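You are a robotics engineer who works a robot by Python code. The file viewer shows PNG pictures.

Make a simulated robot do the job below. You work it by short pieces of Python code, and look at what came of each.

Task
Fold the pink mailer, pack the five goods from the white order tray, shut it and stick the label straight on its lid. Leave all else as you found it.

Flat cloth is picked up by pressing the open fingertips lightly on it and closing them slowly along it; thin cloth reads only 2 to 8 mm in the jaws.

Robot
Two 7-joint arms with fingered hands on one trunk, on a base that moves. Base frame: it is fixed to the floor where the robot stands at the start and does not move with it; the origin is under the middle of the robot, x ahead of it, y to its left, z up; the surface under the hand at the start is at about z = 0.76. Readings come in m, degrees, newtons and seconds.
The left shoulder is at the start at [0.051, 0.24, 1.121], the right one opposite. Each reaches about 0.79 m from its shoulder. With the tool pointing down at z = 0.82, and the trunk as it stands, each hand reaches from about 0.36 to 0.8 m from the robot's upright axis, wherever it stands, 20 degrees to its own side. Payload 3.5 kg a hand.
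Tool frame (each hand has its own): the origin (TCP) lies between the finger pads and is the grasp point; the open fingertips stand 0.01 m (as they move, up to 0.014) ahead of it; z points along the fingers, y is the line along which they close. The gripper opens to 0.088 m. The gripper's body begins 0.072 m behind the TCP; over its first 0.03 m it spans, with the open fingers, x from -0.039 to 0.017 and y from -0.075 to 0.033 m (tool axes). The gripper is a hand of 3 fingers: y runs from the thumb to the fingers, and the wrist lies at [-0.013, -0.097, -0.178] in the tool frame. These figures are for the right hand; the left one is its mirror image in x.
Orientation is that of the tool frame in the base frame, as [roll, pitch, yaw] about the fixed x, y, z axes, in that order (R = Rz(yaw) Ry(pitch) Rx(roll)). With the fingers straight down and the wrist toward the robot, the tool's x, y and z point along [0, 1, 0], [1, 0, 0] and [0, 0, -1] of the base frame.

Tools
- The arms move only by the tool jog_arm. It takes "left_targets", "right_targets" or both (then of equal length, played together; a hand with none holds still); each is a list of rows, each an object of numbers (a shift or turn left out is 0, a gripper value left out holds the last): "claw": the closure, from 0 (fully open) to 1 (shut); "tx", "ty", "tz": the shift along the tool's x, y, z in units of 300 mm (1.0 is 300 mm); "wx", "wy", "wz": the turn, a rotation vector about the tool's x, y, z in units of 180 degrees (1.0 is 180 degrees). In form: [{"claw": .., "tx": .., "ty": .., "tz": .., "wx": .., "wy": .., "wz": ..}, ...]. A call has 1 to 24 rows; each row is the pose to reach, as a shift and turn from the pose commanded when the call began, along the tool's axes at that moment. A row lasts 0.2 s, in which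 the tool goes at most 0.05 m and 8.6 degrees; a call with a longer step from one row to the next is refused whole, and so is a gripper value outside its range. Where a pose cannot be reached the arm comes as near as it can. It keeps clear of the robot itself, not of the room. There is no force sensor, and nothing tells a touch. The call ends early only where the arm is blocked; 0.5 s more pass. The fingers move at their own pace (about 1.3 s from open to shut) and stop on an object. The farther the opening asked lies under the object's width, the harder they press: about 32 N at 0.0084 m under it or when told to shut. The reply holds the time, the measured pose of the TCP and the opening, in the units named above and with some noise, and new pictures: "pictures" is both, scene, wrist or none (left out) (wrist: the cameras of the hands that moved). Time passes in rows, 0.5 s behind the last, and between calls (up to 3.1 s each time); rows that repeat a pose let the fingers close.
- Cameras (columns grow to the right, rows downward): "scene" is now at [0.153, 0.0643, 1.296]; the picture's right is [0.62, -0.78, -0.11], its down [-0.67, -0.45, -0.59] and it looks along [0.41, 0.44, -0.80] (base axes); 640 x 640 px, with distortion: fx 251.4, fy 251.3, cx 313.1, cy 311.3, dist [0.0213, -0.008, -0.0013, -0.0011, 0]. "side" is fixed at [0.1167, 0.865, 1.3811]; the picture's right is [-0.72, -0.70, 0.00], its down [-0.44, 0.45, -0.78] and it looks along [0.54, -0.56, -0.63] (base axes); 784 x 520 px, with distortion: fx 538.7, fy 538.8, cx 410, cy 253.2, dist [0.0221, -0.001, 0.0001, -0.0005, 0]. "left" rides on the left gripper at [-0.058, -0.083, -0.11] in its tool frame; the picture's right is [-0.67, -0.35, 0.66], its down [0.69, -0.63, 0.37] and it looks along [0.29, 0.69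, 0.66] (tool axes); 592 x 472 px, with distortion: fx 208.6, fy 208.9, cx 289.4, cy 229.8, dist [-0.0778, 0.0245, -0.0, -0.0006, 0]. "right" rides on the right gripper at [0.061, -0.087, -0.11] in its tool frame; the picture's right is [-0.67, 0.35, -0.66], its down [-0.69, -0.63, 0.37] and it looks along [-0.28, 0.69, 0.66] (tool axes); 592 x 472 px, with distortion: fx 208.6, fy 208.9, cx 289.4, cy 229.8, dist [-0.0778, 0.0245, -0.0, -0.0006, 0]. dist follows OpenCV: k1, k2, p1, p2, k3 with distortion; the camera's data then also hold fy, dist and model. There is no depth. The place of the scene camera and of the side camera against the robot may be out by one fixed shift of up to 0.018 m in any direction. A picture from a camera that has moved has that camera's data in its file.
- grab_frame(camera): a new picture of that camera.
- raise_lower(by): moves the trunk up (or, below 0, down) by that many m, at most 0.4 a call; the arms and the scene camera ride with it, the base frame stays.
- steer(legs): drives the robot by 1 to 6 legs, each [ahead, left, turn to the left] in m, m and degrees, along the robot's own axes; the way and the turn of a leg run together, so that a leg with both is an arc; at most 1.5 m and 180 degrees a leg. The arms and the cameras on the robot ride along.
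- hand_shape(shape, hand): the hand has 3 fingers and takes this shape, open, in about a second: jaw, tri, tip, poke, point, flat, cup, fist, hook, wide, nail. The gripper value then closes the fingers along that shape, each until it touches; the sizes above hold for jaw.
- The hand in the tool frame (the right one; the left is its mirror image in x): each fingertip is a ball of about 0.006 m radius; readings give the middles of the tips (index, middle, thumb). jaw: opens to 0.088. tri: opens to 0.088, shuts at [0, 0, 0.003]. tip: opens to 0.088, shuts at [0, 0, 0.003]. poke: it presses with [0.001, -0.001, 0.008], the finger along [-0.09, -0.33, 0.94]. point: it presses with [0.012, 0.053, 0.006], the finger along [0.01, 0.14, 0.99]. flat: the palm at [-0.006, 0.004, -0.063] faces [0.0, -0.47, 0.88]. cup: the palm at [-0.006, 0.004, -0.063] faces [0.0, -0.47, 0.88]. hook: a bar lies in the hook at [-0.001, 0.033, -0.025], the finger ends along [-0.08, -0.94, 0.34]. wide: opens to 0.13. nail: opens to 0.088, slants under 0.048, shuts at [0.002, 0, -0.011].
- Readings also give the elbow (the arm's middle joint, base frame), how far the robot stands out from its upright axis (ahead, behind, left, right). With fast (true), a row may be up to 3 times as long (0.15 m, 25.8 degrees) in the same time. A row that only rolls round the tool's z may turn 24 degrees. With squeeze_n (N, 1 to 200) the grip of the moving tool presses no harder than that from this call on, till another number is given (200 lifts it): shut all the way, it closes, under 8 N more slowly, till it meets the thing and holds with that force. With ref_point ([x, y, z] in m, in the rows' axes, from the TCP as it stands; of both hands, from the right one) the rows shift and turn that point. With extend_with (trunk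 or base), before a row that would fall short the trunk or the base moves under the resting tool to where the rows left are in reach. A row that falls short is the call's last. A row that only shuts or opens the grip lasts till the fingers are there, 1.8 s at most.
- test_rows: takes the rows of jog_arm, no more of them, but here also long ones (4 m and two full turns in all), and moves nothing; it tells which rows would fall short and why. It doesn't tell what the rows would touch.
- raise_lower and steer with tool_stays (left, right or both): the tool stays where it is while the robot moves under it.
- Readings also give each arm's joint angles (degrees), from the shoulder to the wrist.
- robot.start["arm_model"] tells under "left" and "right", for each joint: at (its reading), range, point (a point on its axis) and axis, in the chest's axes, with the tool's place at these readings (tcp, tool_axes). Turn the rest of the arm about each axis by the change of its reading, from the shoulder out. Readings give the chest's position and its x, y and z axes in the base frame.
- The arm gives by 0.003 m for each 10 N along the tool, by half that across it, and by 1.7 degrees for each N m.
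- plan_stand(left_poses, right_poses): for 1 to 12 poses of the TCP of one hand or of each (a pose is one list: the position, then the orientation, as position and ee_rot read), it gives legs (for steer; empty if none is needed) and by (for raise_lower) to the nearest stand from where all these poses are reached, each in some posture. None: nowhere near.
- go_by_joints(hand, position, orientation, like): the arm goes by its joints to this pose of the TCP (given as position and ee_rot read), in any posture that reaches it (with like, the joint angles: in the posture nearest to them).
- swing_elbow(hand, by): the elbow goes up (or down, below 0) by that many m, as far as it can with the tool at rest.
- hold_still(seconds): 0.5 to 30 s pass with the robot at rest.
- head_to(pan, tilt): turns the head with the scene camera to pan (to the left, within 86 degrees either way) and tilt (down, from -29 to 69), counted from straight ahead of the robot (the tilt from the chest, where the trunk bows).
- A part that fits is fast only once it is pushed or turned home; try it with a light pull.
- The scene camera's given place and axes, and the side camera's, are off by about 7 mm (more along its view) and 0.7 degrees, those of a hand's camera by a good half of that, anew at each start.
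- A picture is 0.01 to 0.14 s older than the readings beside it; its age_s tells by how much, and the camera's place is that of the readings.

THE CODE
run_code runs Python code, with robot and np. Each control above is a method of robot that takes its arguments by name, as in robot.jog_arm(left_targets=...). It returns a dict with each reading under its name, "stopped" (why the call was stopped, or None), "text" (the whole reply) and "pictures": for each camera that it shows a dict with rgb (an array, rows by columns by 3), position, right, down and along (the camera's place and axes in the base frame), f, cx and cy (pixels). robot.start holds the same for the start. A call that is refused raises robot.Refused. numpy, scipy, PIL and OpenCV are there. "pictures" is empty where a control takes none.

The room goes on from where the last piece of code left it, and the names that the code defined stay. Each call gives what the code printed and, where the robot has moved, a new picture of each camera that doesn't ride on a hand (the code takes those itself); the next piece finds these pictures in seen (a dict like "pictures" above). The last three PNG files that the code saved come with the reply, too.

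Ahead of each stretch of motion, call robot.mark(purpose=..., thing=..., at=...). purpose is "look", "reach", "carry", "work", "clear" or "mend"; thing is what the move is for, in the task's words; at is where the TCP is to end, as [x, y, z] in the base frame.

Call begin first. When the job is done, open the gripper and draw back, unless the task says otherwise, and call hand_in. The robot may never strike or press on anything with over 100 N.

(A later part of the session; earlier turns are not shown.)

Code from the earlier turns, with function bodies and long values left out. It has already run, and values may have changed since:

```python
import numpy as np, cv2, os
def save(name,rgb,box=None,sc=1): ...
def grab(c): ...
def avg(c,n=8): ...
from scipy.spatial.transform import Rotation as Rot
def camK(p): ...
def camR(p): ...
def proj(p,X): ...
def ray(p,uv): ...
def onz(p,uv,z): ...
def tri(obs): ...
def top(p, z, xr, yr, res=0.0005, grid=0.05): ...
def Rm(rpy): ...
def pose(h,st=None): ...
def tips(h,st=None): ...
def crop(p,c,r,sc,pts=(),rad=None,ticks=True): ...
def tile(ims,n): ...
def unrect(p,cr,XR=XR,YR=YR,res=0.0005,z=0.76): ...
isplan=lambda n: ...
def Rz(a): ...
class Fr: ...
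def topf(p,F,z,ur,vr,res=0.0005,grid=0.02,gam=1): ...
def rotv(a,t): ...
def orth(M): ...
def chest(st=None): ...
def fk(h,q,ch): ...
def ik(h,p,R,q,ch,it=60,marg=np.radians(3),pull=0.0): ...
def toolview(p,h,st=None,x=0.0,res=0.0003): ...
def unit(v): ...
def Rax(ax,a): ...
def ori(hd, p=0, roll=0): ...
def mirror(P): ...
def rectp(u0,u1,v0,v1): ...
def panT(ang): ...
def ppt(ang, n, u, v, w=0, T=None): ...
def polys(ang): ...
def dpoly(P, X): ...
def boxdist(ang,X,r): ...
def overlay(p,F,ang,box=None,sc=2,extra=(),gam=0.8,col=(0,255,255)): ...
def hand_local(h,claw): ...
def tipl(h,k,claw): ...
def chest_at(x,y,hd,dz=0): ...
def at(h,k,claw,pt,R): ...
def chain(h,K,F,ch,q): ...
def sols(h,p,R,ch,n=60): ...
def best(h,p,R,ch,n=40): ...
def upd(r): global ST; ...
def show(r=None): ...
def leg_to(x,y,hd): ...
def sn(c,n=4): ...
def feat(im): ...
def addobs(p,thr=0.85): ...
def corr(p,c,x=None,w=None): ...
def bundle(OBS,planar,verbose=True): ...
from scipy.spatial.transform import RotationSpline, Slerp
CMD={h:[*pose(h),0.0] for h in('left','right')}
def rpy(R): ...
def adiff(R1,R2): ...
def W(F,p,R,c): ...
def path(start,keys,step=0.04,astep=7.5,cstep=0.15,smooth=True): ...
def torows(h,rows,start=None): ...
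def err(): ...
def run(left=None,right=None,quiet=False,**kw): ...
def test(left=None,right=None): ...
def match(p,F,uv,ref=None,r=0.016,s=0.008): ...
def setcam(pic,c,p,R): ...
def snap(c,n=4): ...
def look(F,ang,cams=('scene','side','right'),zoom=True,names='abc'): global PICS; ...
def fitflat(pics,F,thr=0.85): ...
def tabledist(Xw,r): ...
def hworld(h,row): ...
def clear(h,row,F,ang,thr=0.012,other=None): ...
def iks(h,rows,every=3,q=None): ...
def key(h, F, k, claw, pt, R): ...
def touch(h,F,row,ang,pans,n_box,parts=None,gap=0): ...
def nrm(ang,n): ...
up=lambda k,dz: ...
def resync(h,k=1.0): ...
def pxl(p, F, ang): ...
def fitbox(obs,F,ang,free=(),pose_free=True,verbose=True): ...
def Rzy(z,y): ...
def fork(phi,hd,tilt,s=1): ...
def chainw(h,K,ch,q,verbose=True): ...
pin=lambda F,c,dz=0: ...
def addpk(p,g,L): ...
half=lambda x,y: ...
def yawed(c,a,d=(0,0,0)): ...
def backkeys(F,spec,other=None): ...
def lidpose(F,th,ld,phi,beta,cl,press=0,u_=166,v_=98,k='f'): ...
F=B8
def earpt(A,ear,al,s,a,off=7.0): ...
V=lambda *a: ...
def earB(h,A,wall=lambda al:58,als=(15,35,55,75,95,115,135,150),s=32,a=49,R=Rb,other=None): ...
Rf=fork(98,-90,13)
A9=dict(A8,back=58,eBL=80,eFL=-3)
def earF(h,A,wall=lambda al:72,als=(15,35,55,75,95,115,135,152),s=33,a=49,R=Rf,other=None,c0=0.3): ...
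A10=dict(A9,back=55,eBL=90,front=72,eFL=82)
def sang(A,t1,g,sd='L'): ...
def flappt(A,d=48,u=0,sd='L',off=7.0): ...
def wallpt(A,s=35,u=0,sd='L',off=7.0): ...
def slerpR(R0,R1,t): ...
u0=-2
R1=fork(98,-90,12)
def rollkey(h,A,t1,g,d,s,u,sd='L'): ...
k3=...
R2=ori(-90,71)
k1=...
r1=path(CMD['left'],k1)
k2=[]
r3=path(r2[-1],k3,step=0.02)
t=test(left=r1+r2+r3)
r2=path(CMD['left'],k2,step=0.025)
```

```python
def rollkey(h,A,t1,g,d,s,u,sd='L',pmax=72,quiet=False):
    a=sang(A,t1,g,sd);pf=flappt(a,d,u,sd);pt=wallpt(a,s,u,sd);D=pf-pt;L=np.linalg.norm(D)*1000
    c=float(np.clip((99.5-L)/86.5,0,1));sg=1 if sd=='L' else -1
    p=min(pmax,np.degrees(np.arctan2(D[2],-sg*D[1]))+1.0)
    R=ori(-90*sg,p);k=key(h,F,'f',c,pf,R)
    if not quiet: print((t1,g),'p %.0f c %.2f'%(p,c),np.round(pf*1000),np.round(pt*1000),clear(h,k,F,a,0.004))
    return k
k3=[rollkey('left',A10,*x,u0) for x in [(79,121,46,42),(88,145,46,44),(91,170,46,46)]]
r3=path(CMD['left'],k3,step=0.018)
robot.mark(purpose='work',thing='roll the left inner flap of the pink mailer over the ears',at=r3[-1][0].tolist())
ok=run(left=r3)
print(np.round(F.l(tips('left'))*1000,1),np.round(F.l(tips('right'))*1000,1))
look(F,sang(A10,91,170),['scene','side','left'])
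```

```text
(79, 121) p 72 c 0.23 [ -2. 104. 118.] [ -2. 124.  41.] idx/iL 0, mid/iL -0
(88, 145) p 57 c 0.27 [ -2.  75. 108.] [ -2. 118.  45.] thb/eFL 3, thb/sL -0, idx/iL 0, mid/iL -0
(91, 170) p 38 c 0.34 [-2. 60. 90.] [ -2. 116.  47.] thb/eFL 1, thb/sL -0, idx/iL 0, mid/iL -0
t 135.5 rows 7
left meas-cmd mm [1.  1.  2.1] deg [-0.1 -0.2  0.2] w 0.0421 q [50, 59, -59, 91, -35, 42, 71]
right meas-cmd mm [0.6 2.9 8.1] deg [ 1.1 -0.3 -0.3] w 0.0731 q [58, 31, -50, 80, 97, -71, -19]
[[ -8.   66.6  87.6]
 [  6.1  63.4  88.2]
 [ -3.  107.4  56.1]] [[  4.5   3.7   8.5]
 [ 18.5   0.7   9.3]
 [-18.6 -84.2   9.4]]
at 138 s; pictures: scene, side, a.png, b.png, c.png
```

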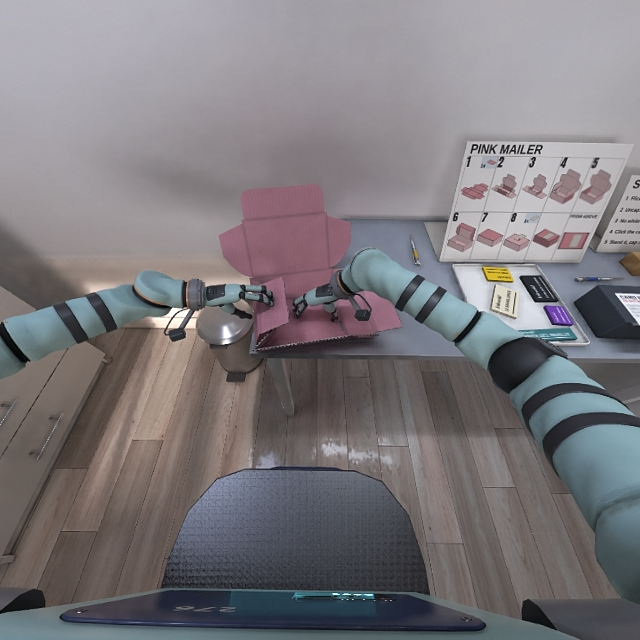

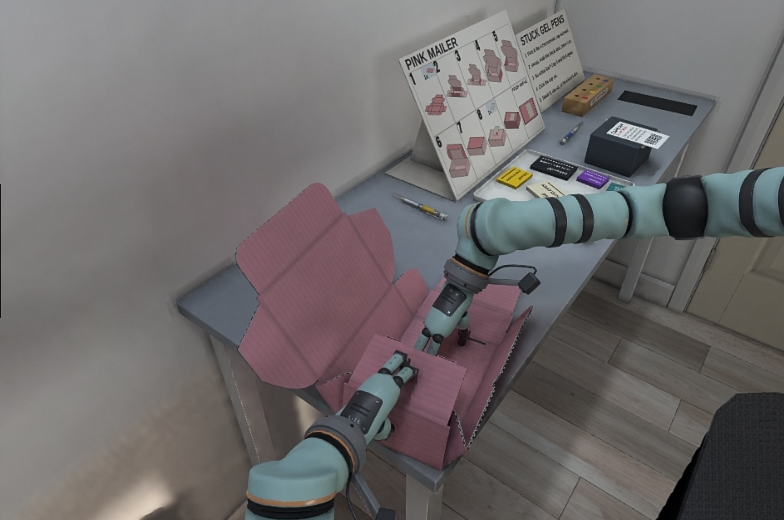

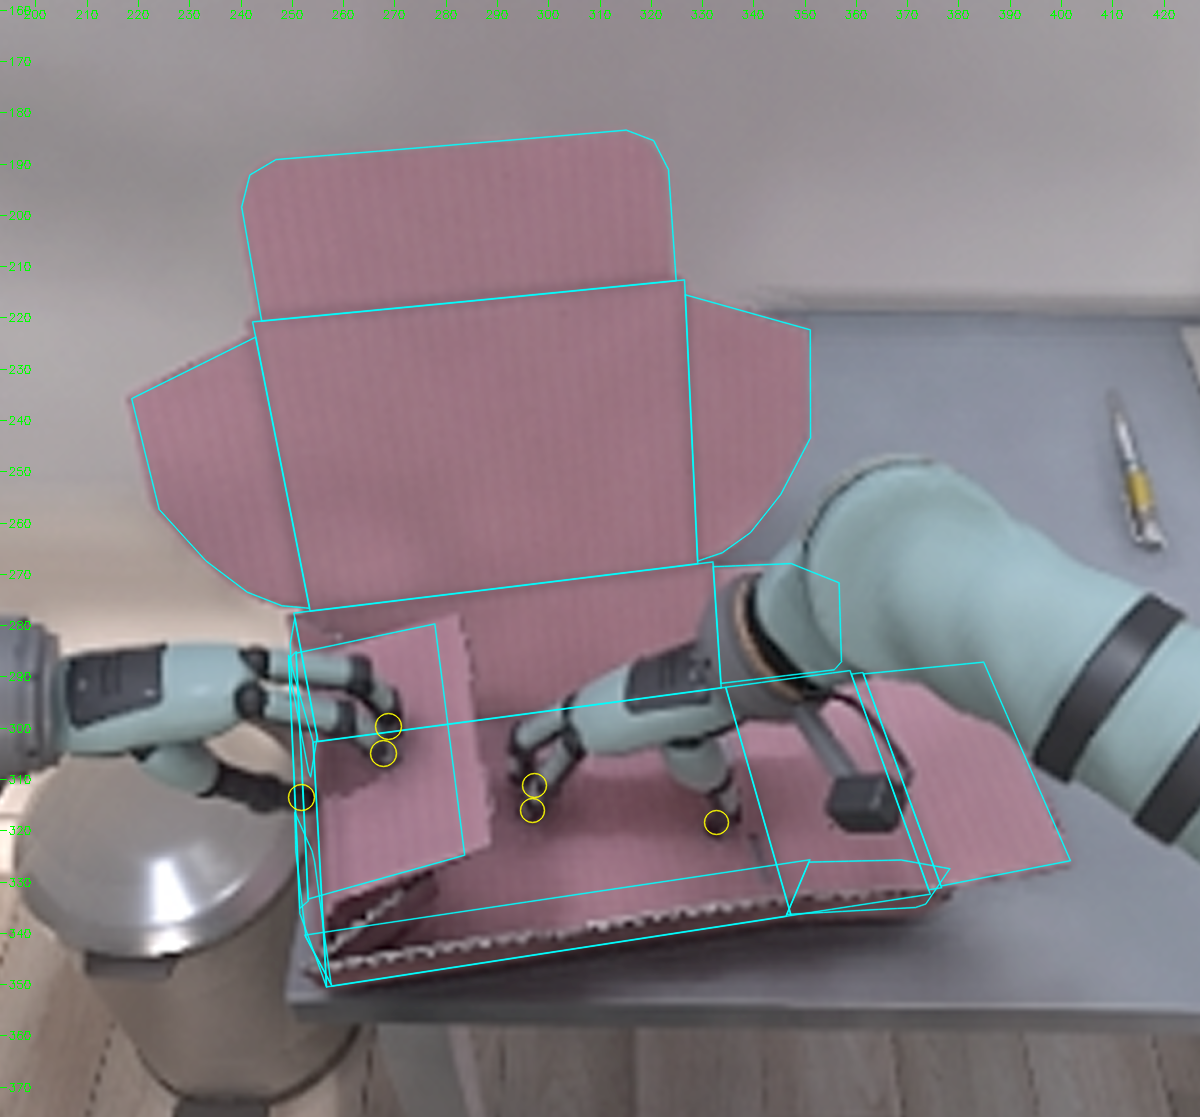

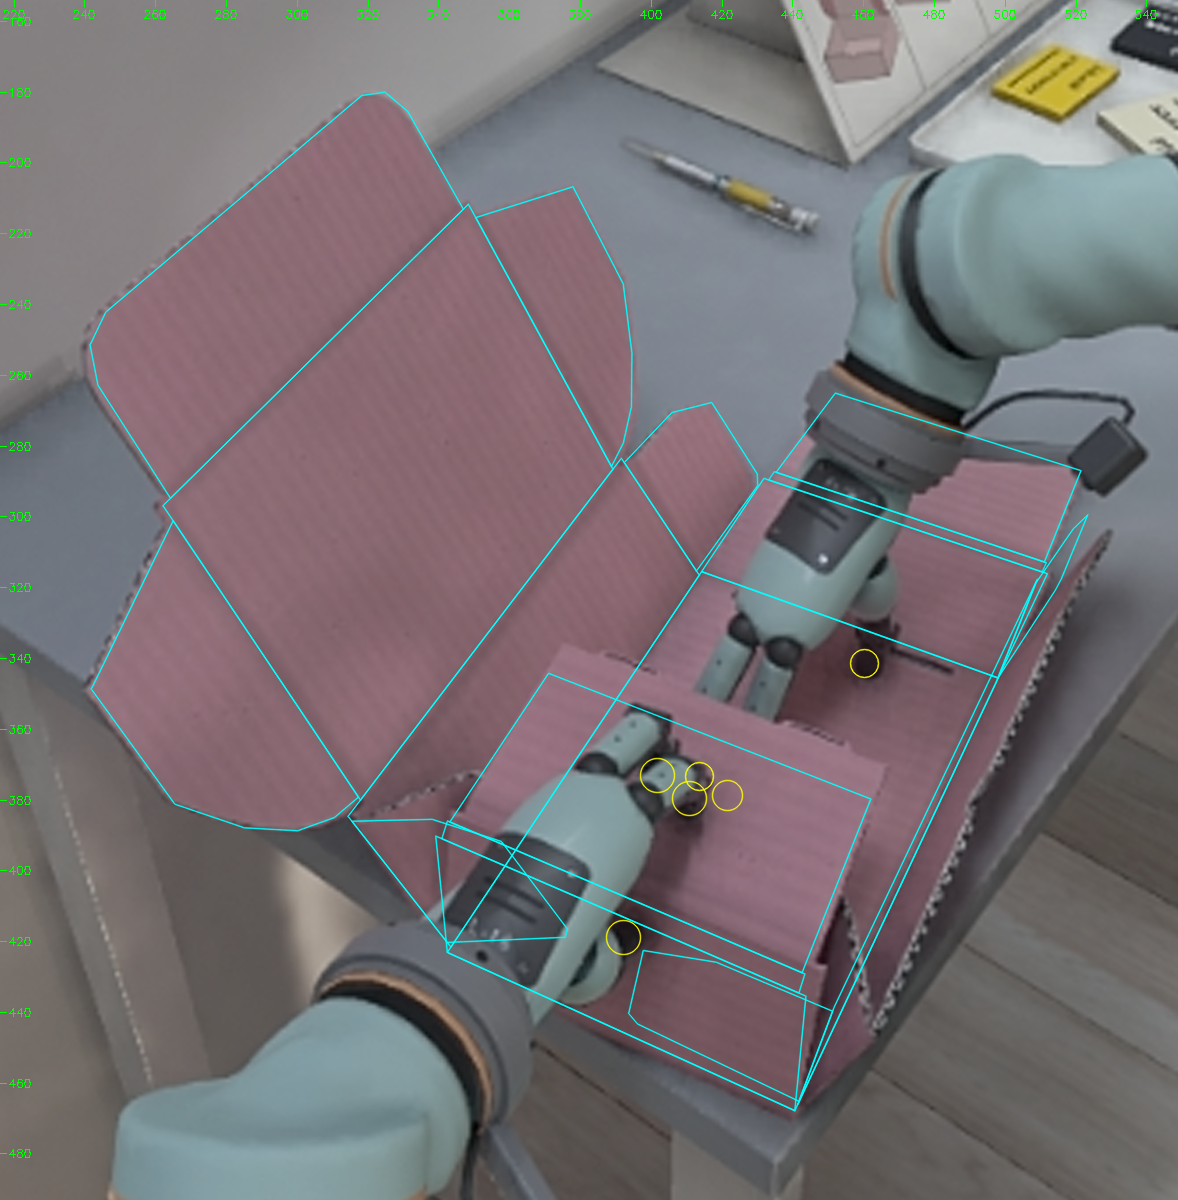

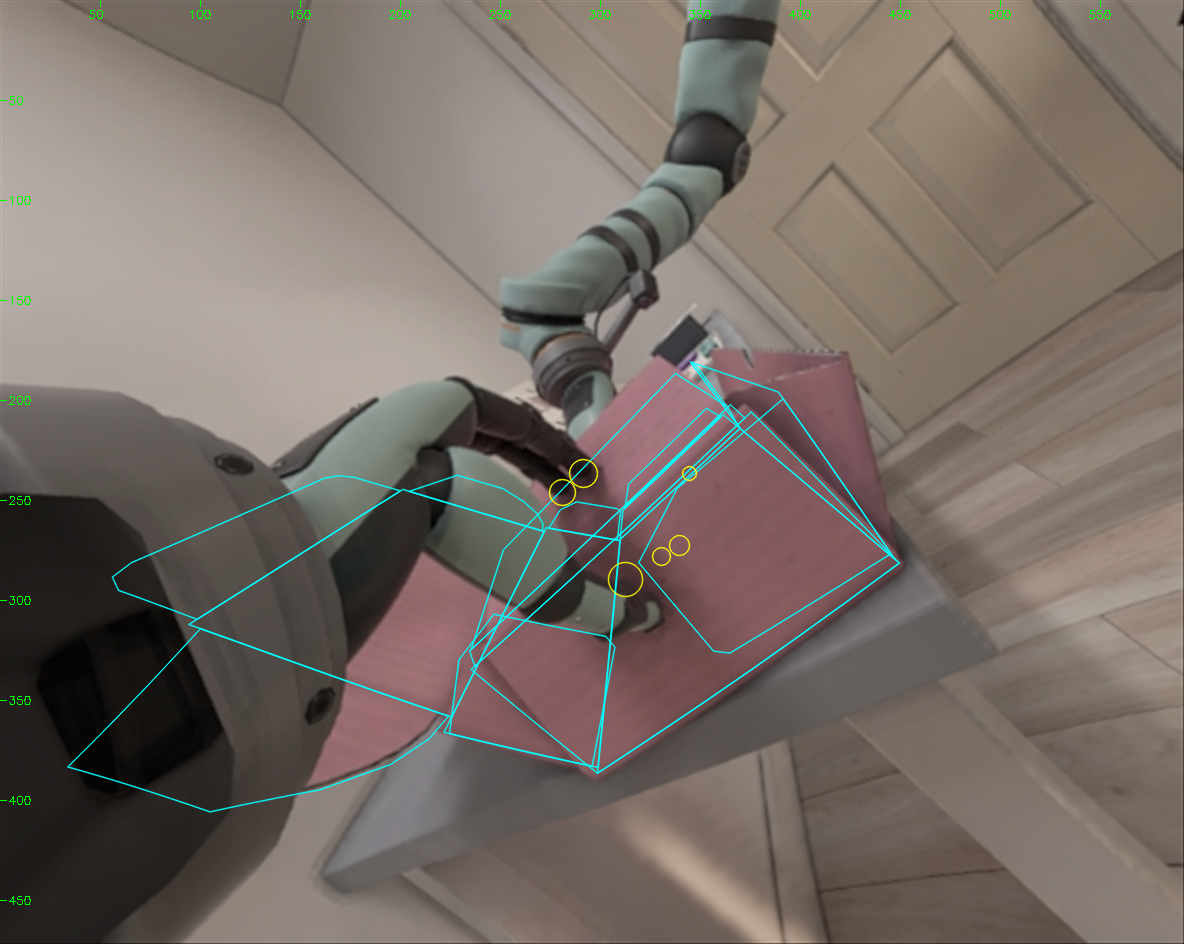

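```python
r=robot.grab_frame(camera='left');print(r.keys());print(r['text'][:1500])
for c,b in(('side',(310,320,500,480)),('scene',(235,265,320,360))):
    p=sn(c);PICS[c]=p
    save(('a' if c=='side' else 'b')+'.png',overlay(p,F,None,b,6 if c=='side' else 12,[]))
```

```text
dict_keys(['stopped', 'text', 'taken', 'pictures'])
taken
at 141 s; pictures: a.png, b.png
```

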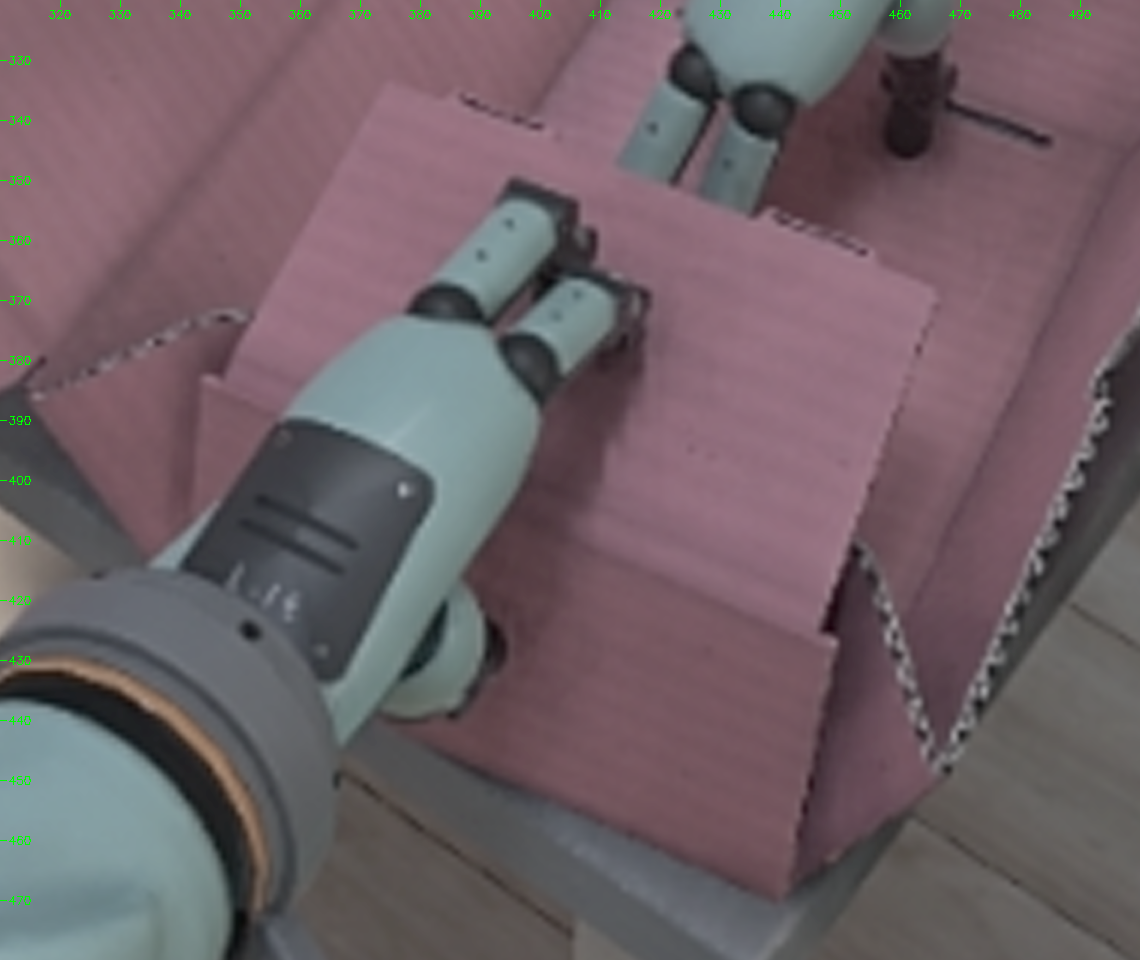

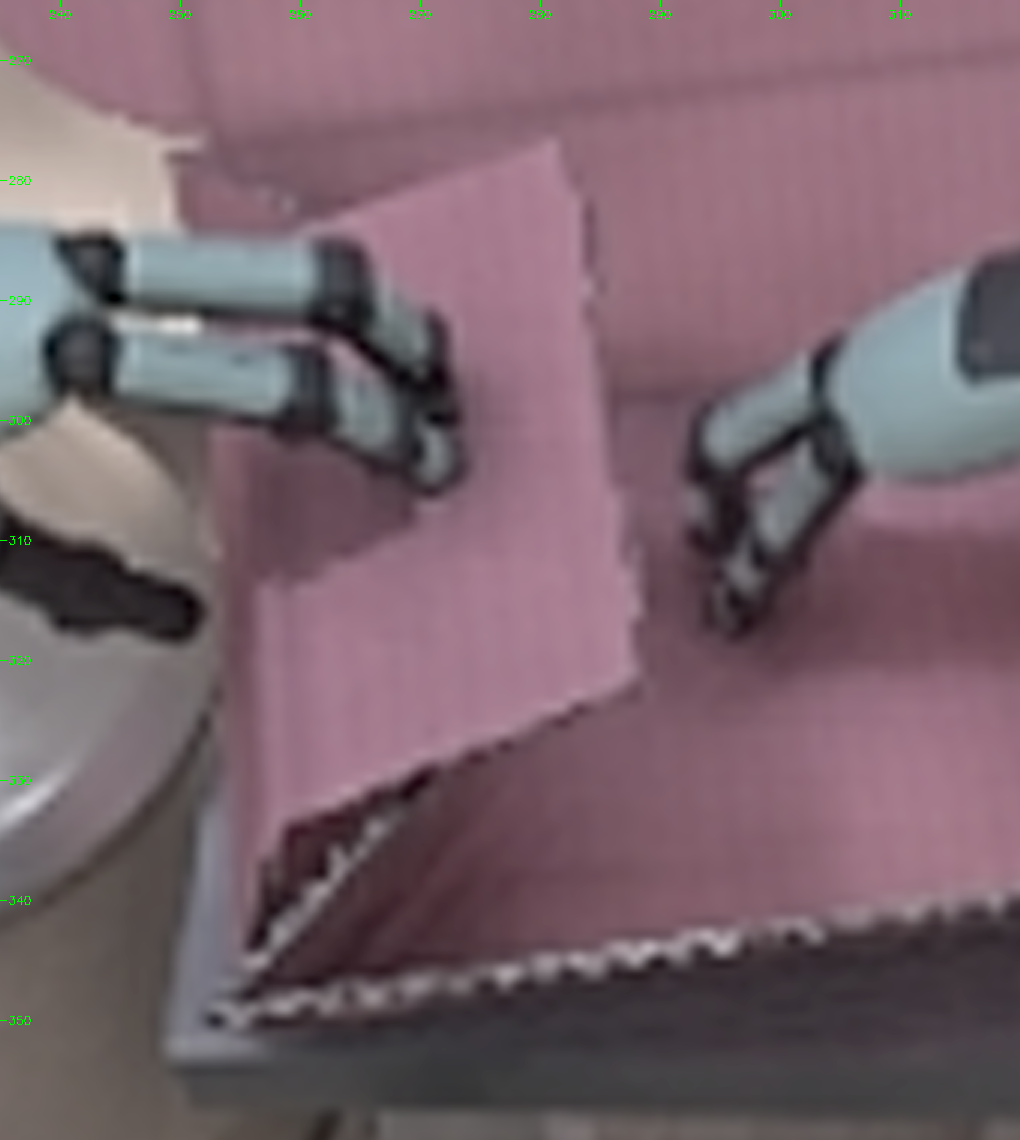

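```python
gs=lambda x,y:np.array([310+x/6,320+y/6]);gc=lambda x,y:np.array([235+x/12,265+y/12])
obs=addpk(PICS['side'],gs,[((388,85),'iL',(64,252)),((937,295),'iL',(-64,252)),((836,637),'sL',(-70.5,178.5)),((203,378),'sL',(70.5,178.5)),((790,895),'sL',(-70.5,109.5)),((940,770),'front',(-138.5,107)),((30,397),'back',(138.5,107)),((232,315),'eBL',(133,148))])
obs+=addpk(PICS['scene'],gc,[((557,138),'iL',(64,252)),((638,680),'iL',(-64,252)),((210,1010),'front',(-138.5,107)),((165,155),'back',(138.5,107)),((385,815),'eFL',(-133,148))])
a0=dict(sang(A10,98,168),eFL=130,eBL=130,front=65)
G,Ac=fitbox(obs,F,a0,['sL','iL','front','back','eBL','eFL'],pose_free=False)
print(Ac)
G2,Ac2=fitbox(obs,F,a0,['sL','iL','front','back','eBL','eFL'],pose_free=True)
save('a.png',overlay(PICS['side'],F,Ac,(310,320,500,480),6,[]));save('b.png',overlay(PICS['scene'],F,Ac,(235,265,320,360),12,[]))
p=sn('left');PICS['left']=p
tp=[CMD['left'][0]+CMD['left'][1]@tipl('left',k,CMD['left'][2]) for k in 'imt']
print(np.round(F.l(np.array(tp))*1000))
save('c.png',overlay(p,F,Ac,(100,60,520,420),3,[(t,0.006) for t in tp]))
```

```text
pose [  95.4 -114.1] 10.54 {'sL': 101.9, 'iL': 22.2, 'front': 65.5, 'back': 59.9, 'eBL': 129.2, 'eFL': 136.6} res [0.1, 0.6, 1.4, 0.7, 1.5, 0.6, 2.2, 1.0, 0.5, 0.2, 0.8, 1.4, 1.3]
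{'front': 65.48996688296238, 'eFL': 136.57735729676028, 'eFR': -5.863939280335372, 'back': 59.89438103211797, 'lid': 6.806600647768345, 'wL': 0.398428184818498, 'wR': 2.764221200706159, 'eBL': 129.17029606687572, 'eBR': 2.6197567803839306, 'sL': 101.94878135329276, 'tL': 36.4, 'iL': 22.150497446145266}
pose [  95.  -112.7] 11.06 {'sL': 103.3, 'iL': 19.9, 'front': 66.5, 'back': 59.9, 'eBL': 133.7, 'eFL': 137.8} res [0.1, 0.8, 0.8, 1.2, 0.7, 0.4, 1.8, 1.6, 0.2, 0.4, 0.4, 0.6, 1.5]
[[ -9.  60.  90.]
 [  5.  59.  90.]
 [ -4. 116.  47.]]
at 143 s; pictures: a.png, b.png, c.png
```

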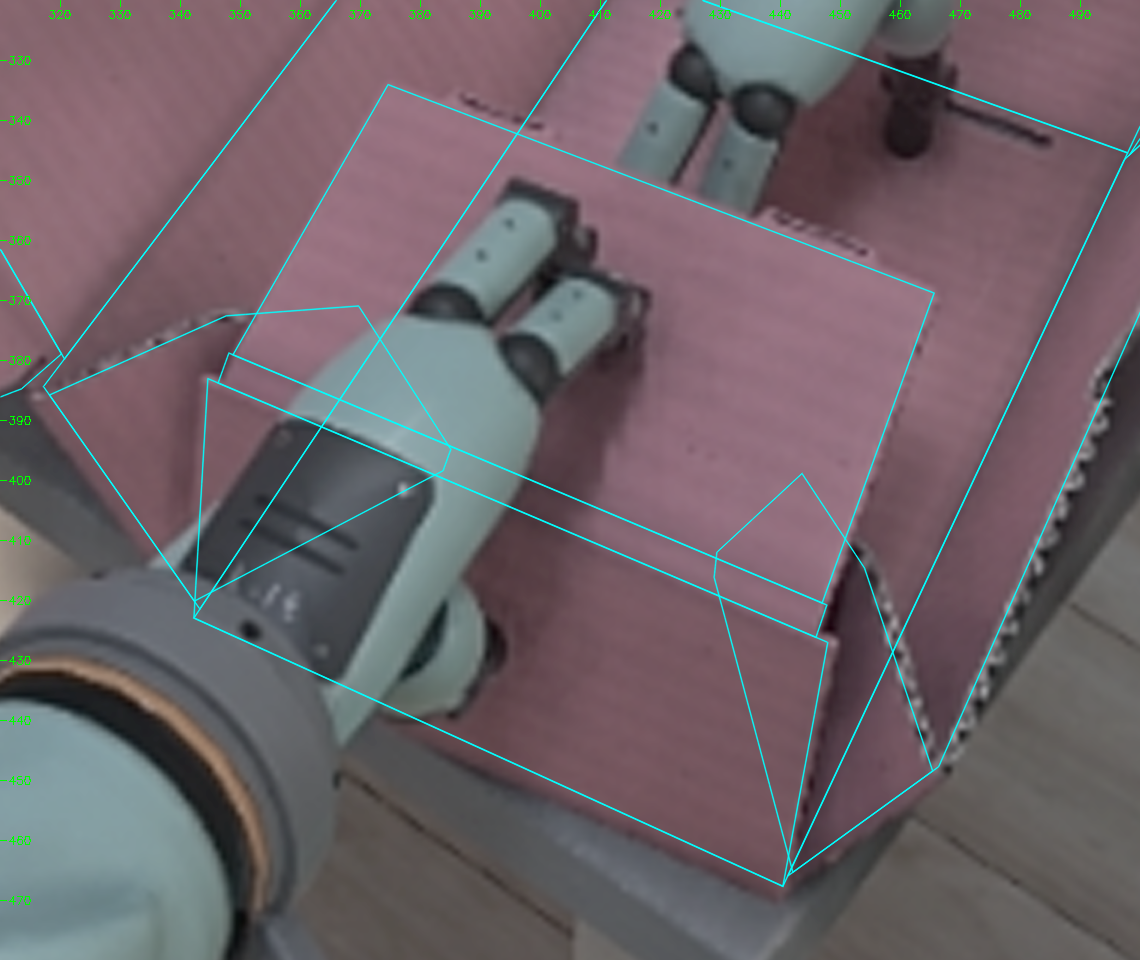

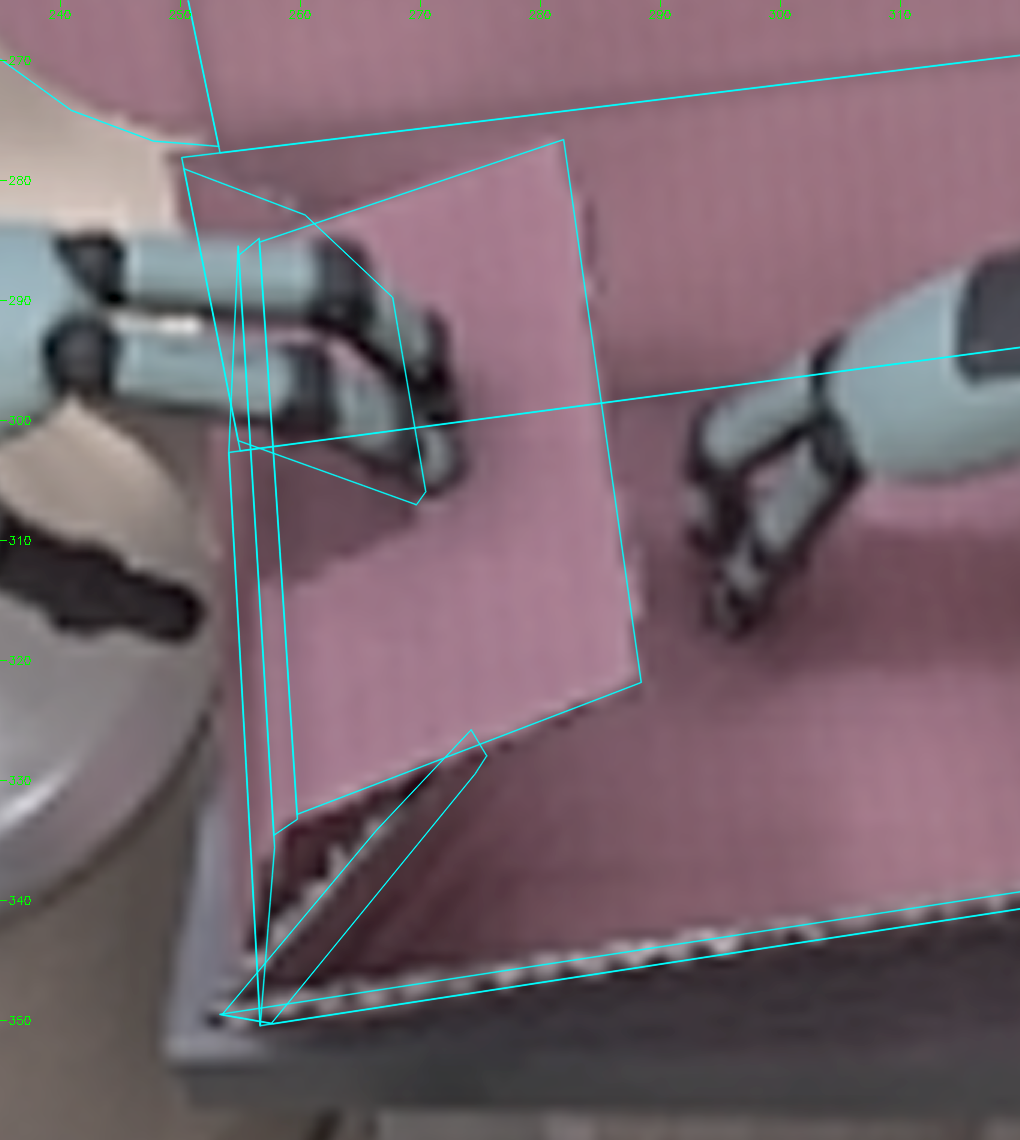

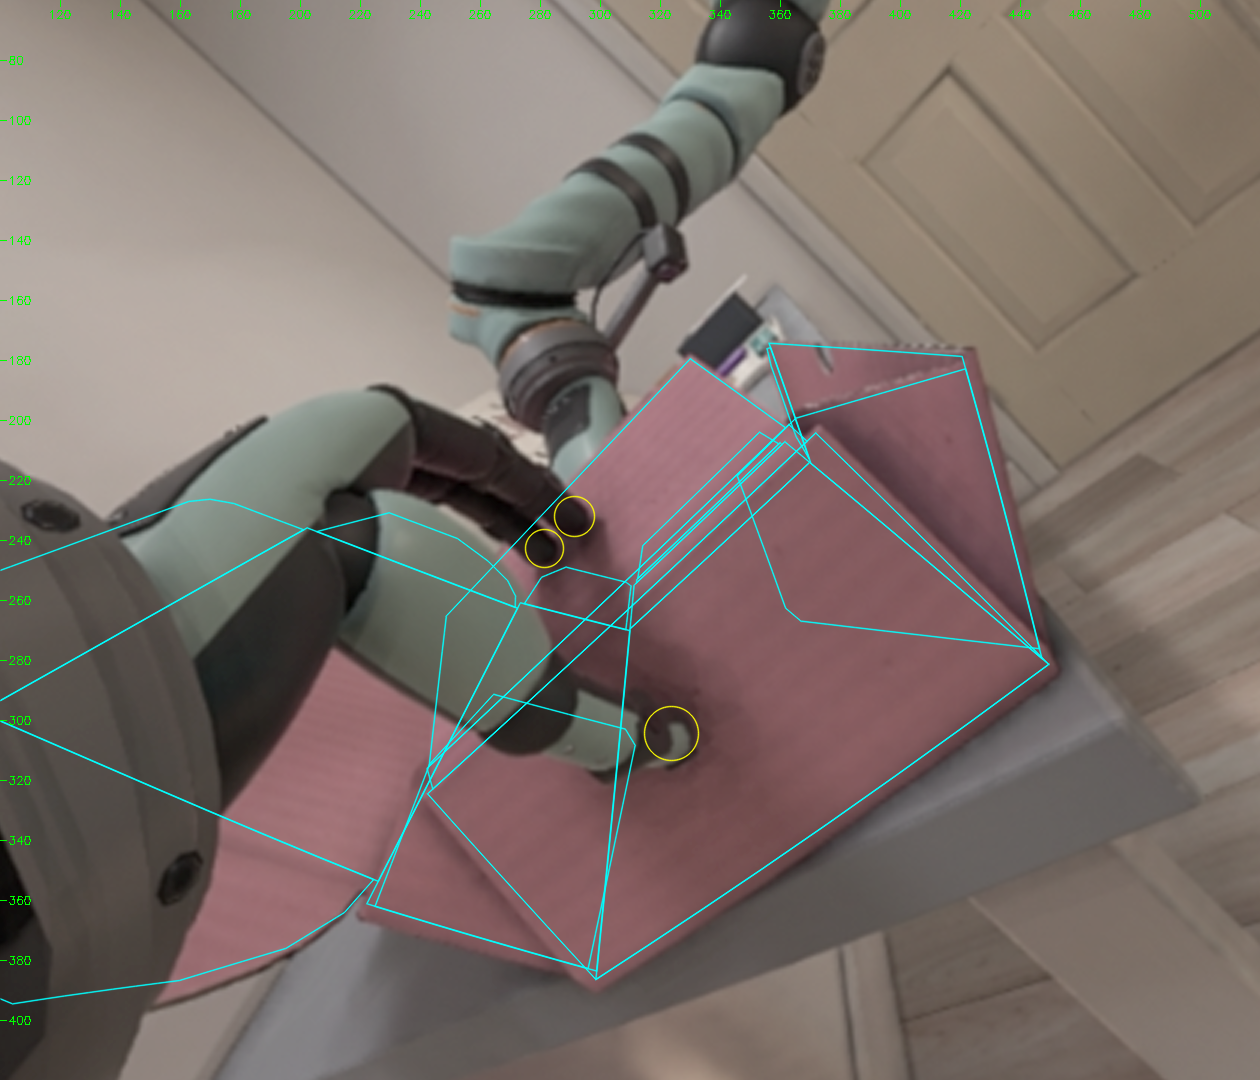

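```python
A11=dict(A10,front=70,back=58,eBL=120,eFL=120)
k3=[rollkey('left',A11,*x,u0) for x in [(95,171,36,46),(89,183,36,44),(88,196,38,42)]]
r3=path(CMD['left'],k3,step=0.007,astep=4,cstep=0.04)
robot.mark(purpose='work',thing='roll the left inner flap of the pink mailer down over the ears',at=r3[-1][0].tolist())
ok=run(left=r3)
print(np.round(F.l(tips('left'))*1000,1),np.round(F.l(tips('right'))*1000,1))
def close_look(F,A,bs=(300,310,510,480),bc=(230,262,325,362),h='left',bh=(100,60,560,420)):
    for c,b,n in(('side',bs,'a'),('scene',bc,'b'),(h,bh,'c')):
        p=sn(c);PICS[c]=p
        sc=int(1200/max(b[2]-b[0],b[3]-b[1])*2)/2
        save(n+'.png',overlay(p,F,A,b,sc,[]));print(c,b,sc)
close_look(F,None)
```

```text
(95, 171) p 40 c 0.43 [-2. 64. 87.] [ -2. 112.  47.] thb/sL -0, idx/iL 0, mid/iL -0
(89, 183) p 37 c 0.47 [-2. 70. 79.] [ -2. 117.  45.] thb/sL -0, idx/iL 0, mid/iL -0
(88, 196) p 30 c 0.49 [-2. 68. 70.] [ -2. 118.  43.] thb/sL -0, idx/iL -0, mid/iL 0
t 144.8 rows 6
left meas-cmd mm [1.4 1.7 3.5] deg [-0.5 -0.4 -0.1] w 0.0397 q [57, 61, -67, 93, -40, 37, 80]
right meas-cmd mm [0.6 3.4 8.2] deg [ 0.8 -0.1 -0. ] w 0.074 q [58, 30, -50, 80, 97, -71, -19]
[[ -7.3  69.7  74. ]
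 [  7.3  66.1  75. ]
 [ -3.4 109.   52.9]] [[  4.4   4.2   8.3]
 [ 18.4   1.3   9.1]
 [-19.  -83.    9.4]]
side (300, 310, 510, 480) 5.5
scene (230, 262, 325, 362) 12.0
left (100, 60, 560, 420) 2.5
at 147 s; pictures: scene, side, a.png, b.png, c.png
```

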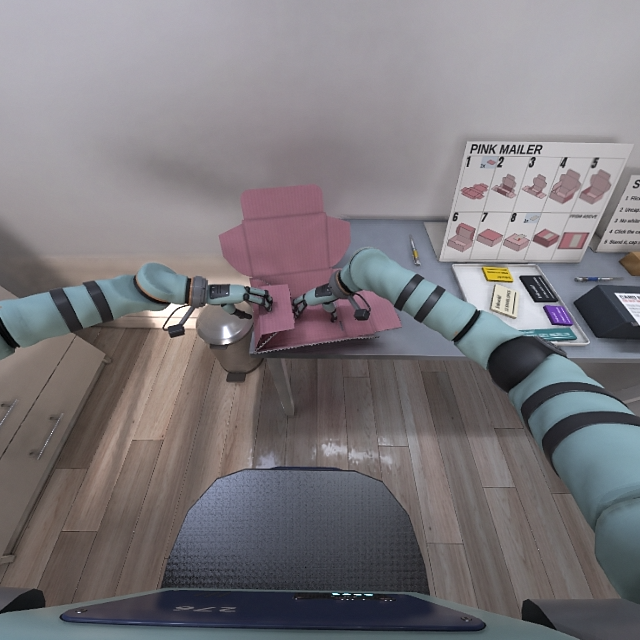

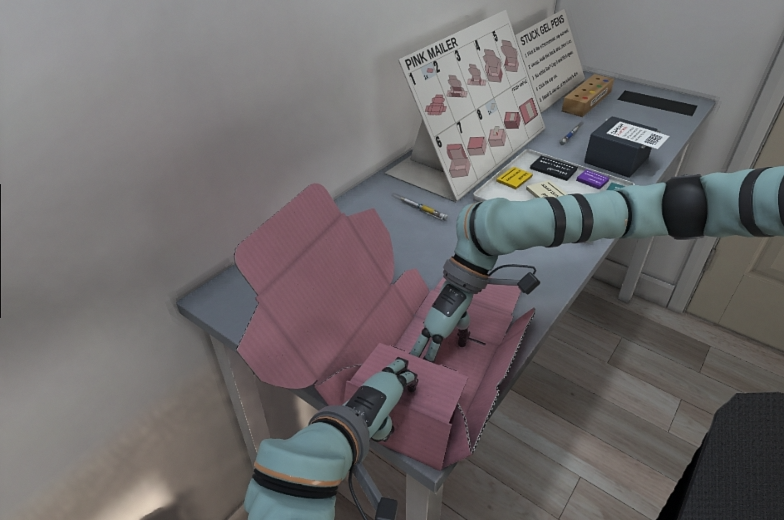

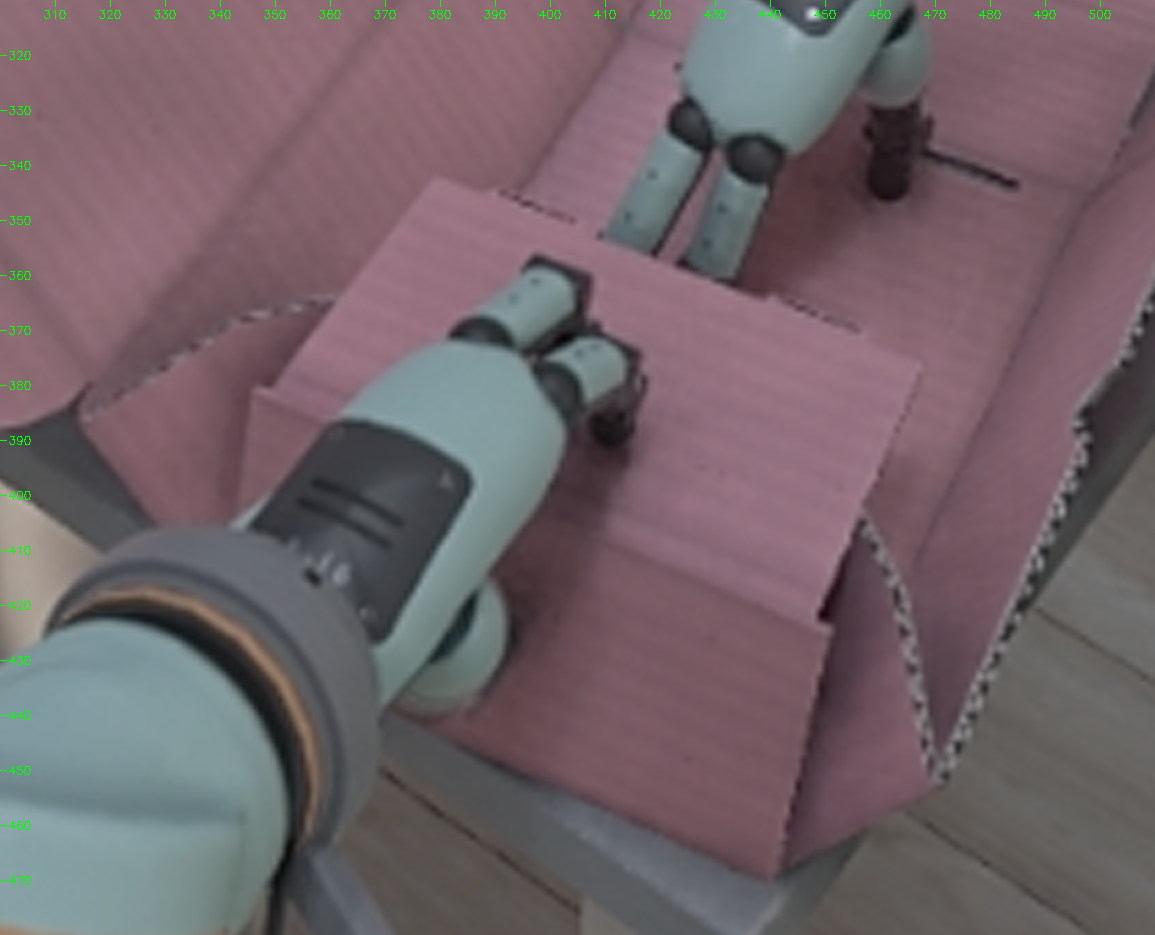

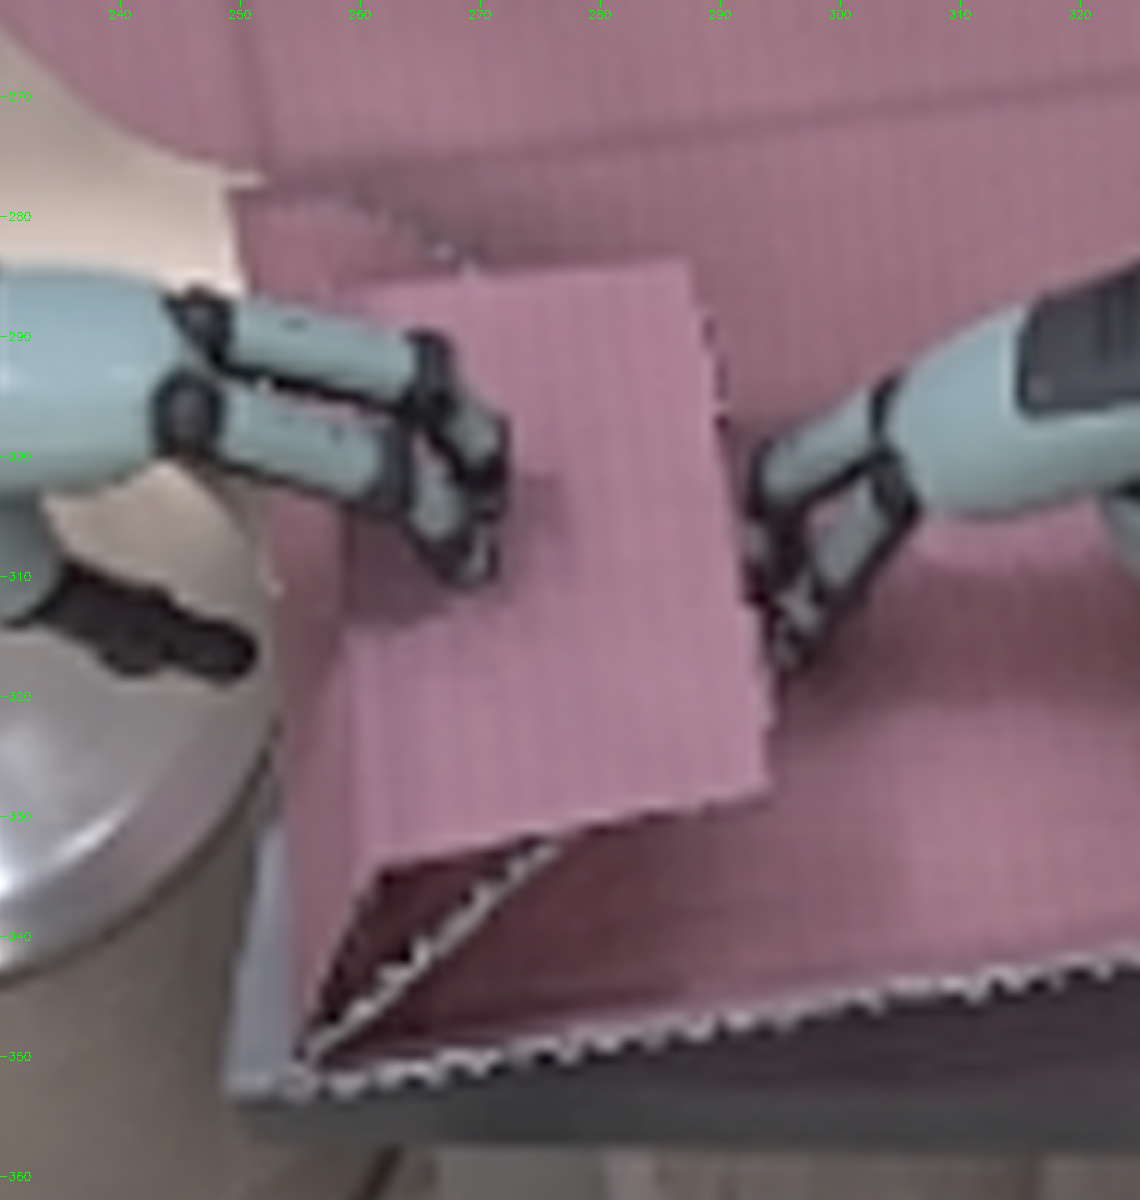

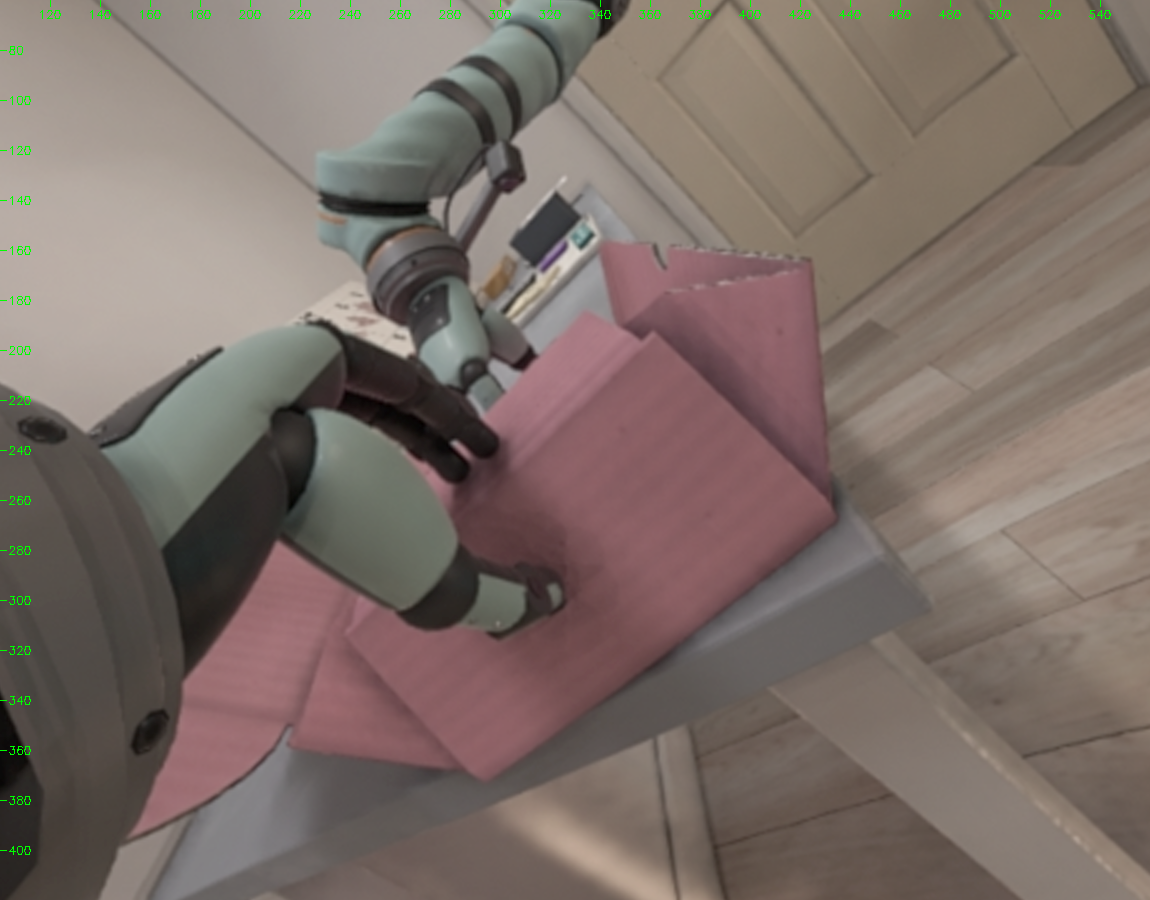

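```python
gs=lambda x,y:np.array([300+x/5.5,310+y/5.5]);gc=lambda x,y:np.array([230+x/12,262+y/12]);gh=lambda x,y:np.array([100+x/2.5,60+y/2.5])
obs=addpk(PICS['side'],gs,[((437,178),'iL',(64,252)),((922,367),'iL',(-64,252)),((830,626),'sL',(-70.5,178.5)),((256,389),'sL',(70.5,178.5)),((775,880),'sL',(-70.5,109.5)),((938,785),'front',(-138.5,107)),((80,415),'back',(138.5,107)),((240,317),'eBL',(133,148)),((895,582),'eFL',(-133,148))])
obs+=addpk(PICS['scene'],gc,[((690,257),'iL',(64,252)),((770,787),'iL',(-64,252)),((268,1085),'front',(-138.5,107)),((226,188),'back',(138.5,107))])
obs+=addpk(PICS['left'],gh,[((652,333),'sL',(-70.5,178.5,-1)),((346,632),'sL',(70.5,178.5,-1)),((835,513),'sL',(-70.5,109.5,-1)),((483,781),'sL',(70.5,109.5,-1)),((812,258),'front',(-138.5,107)),((290,745),'back',(138.5,107)),((668,292),'eFL',(-133,148)),((590,312),'iL',(-64,252))])
a0=dict(sang(A10,110,178),eFL=140,eBL=140,front=58)
G,Ac=fitbox(obs,F,a0,['sL','tL','iL','front','back','eBL','eFL'],pose_free=True)
print(np.round(G.l(F.o)*1000,1))
save('a.png',overlay(PICS['side'],G,Ac,(300,310,510,480),5.5,[]));save('b.png',overlay(PICS['scene'],G,Ac,(230,262,325,362),12,[]));save('c.png',overlay(PICS['left'],G,Ac,(200,120,460,400),4,[]))
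```

```text
pose [  95.1 -110.2] 10.82 {'sL': 110.5, 'tL': 68.4, 'iL': 1.4, 'front': 58.7, 'back': 57.5, 'eBL': 149.4, 'eFL': 145.0} res [1.0, 0.7, 1.1, 0.5, 1.6, 1.8, 1.5, 1.8, 4.0, 0.7, 0.5, 1.1, 0.6, 0.7, 1.9, 0.4, 1.9, 1.2, 1.9, 0.5, 1.3]
[-0.4 -3.9  0. ]
at 147 s; pictures: a.png, b.png, c.png
```

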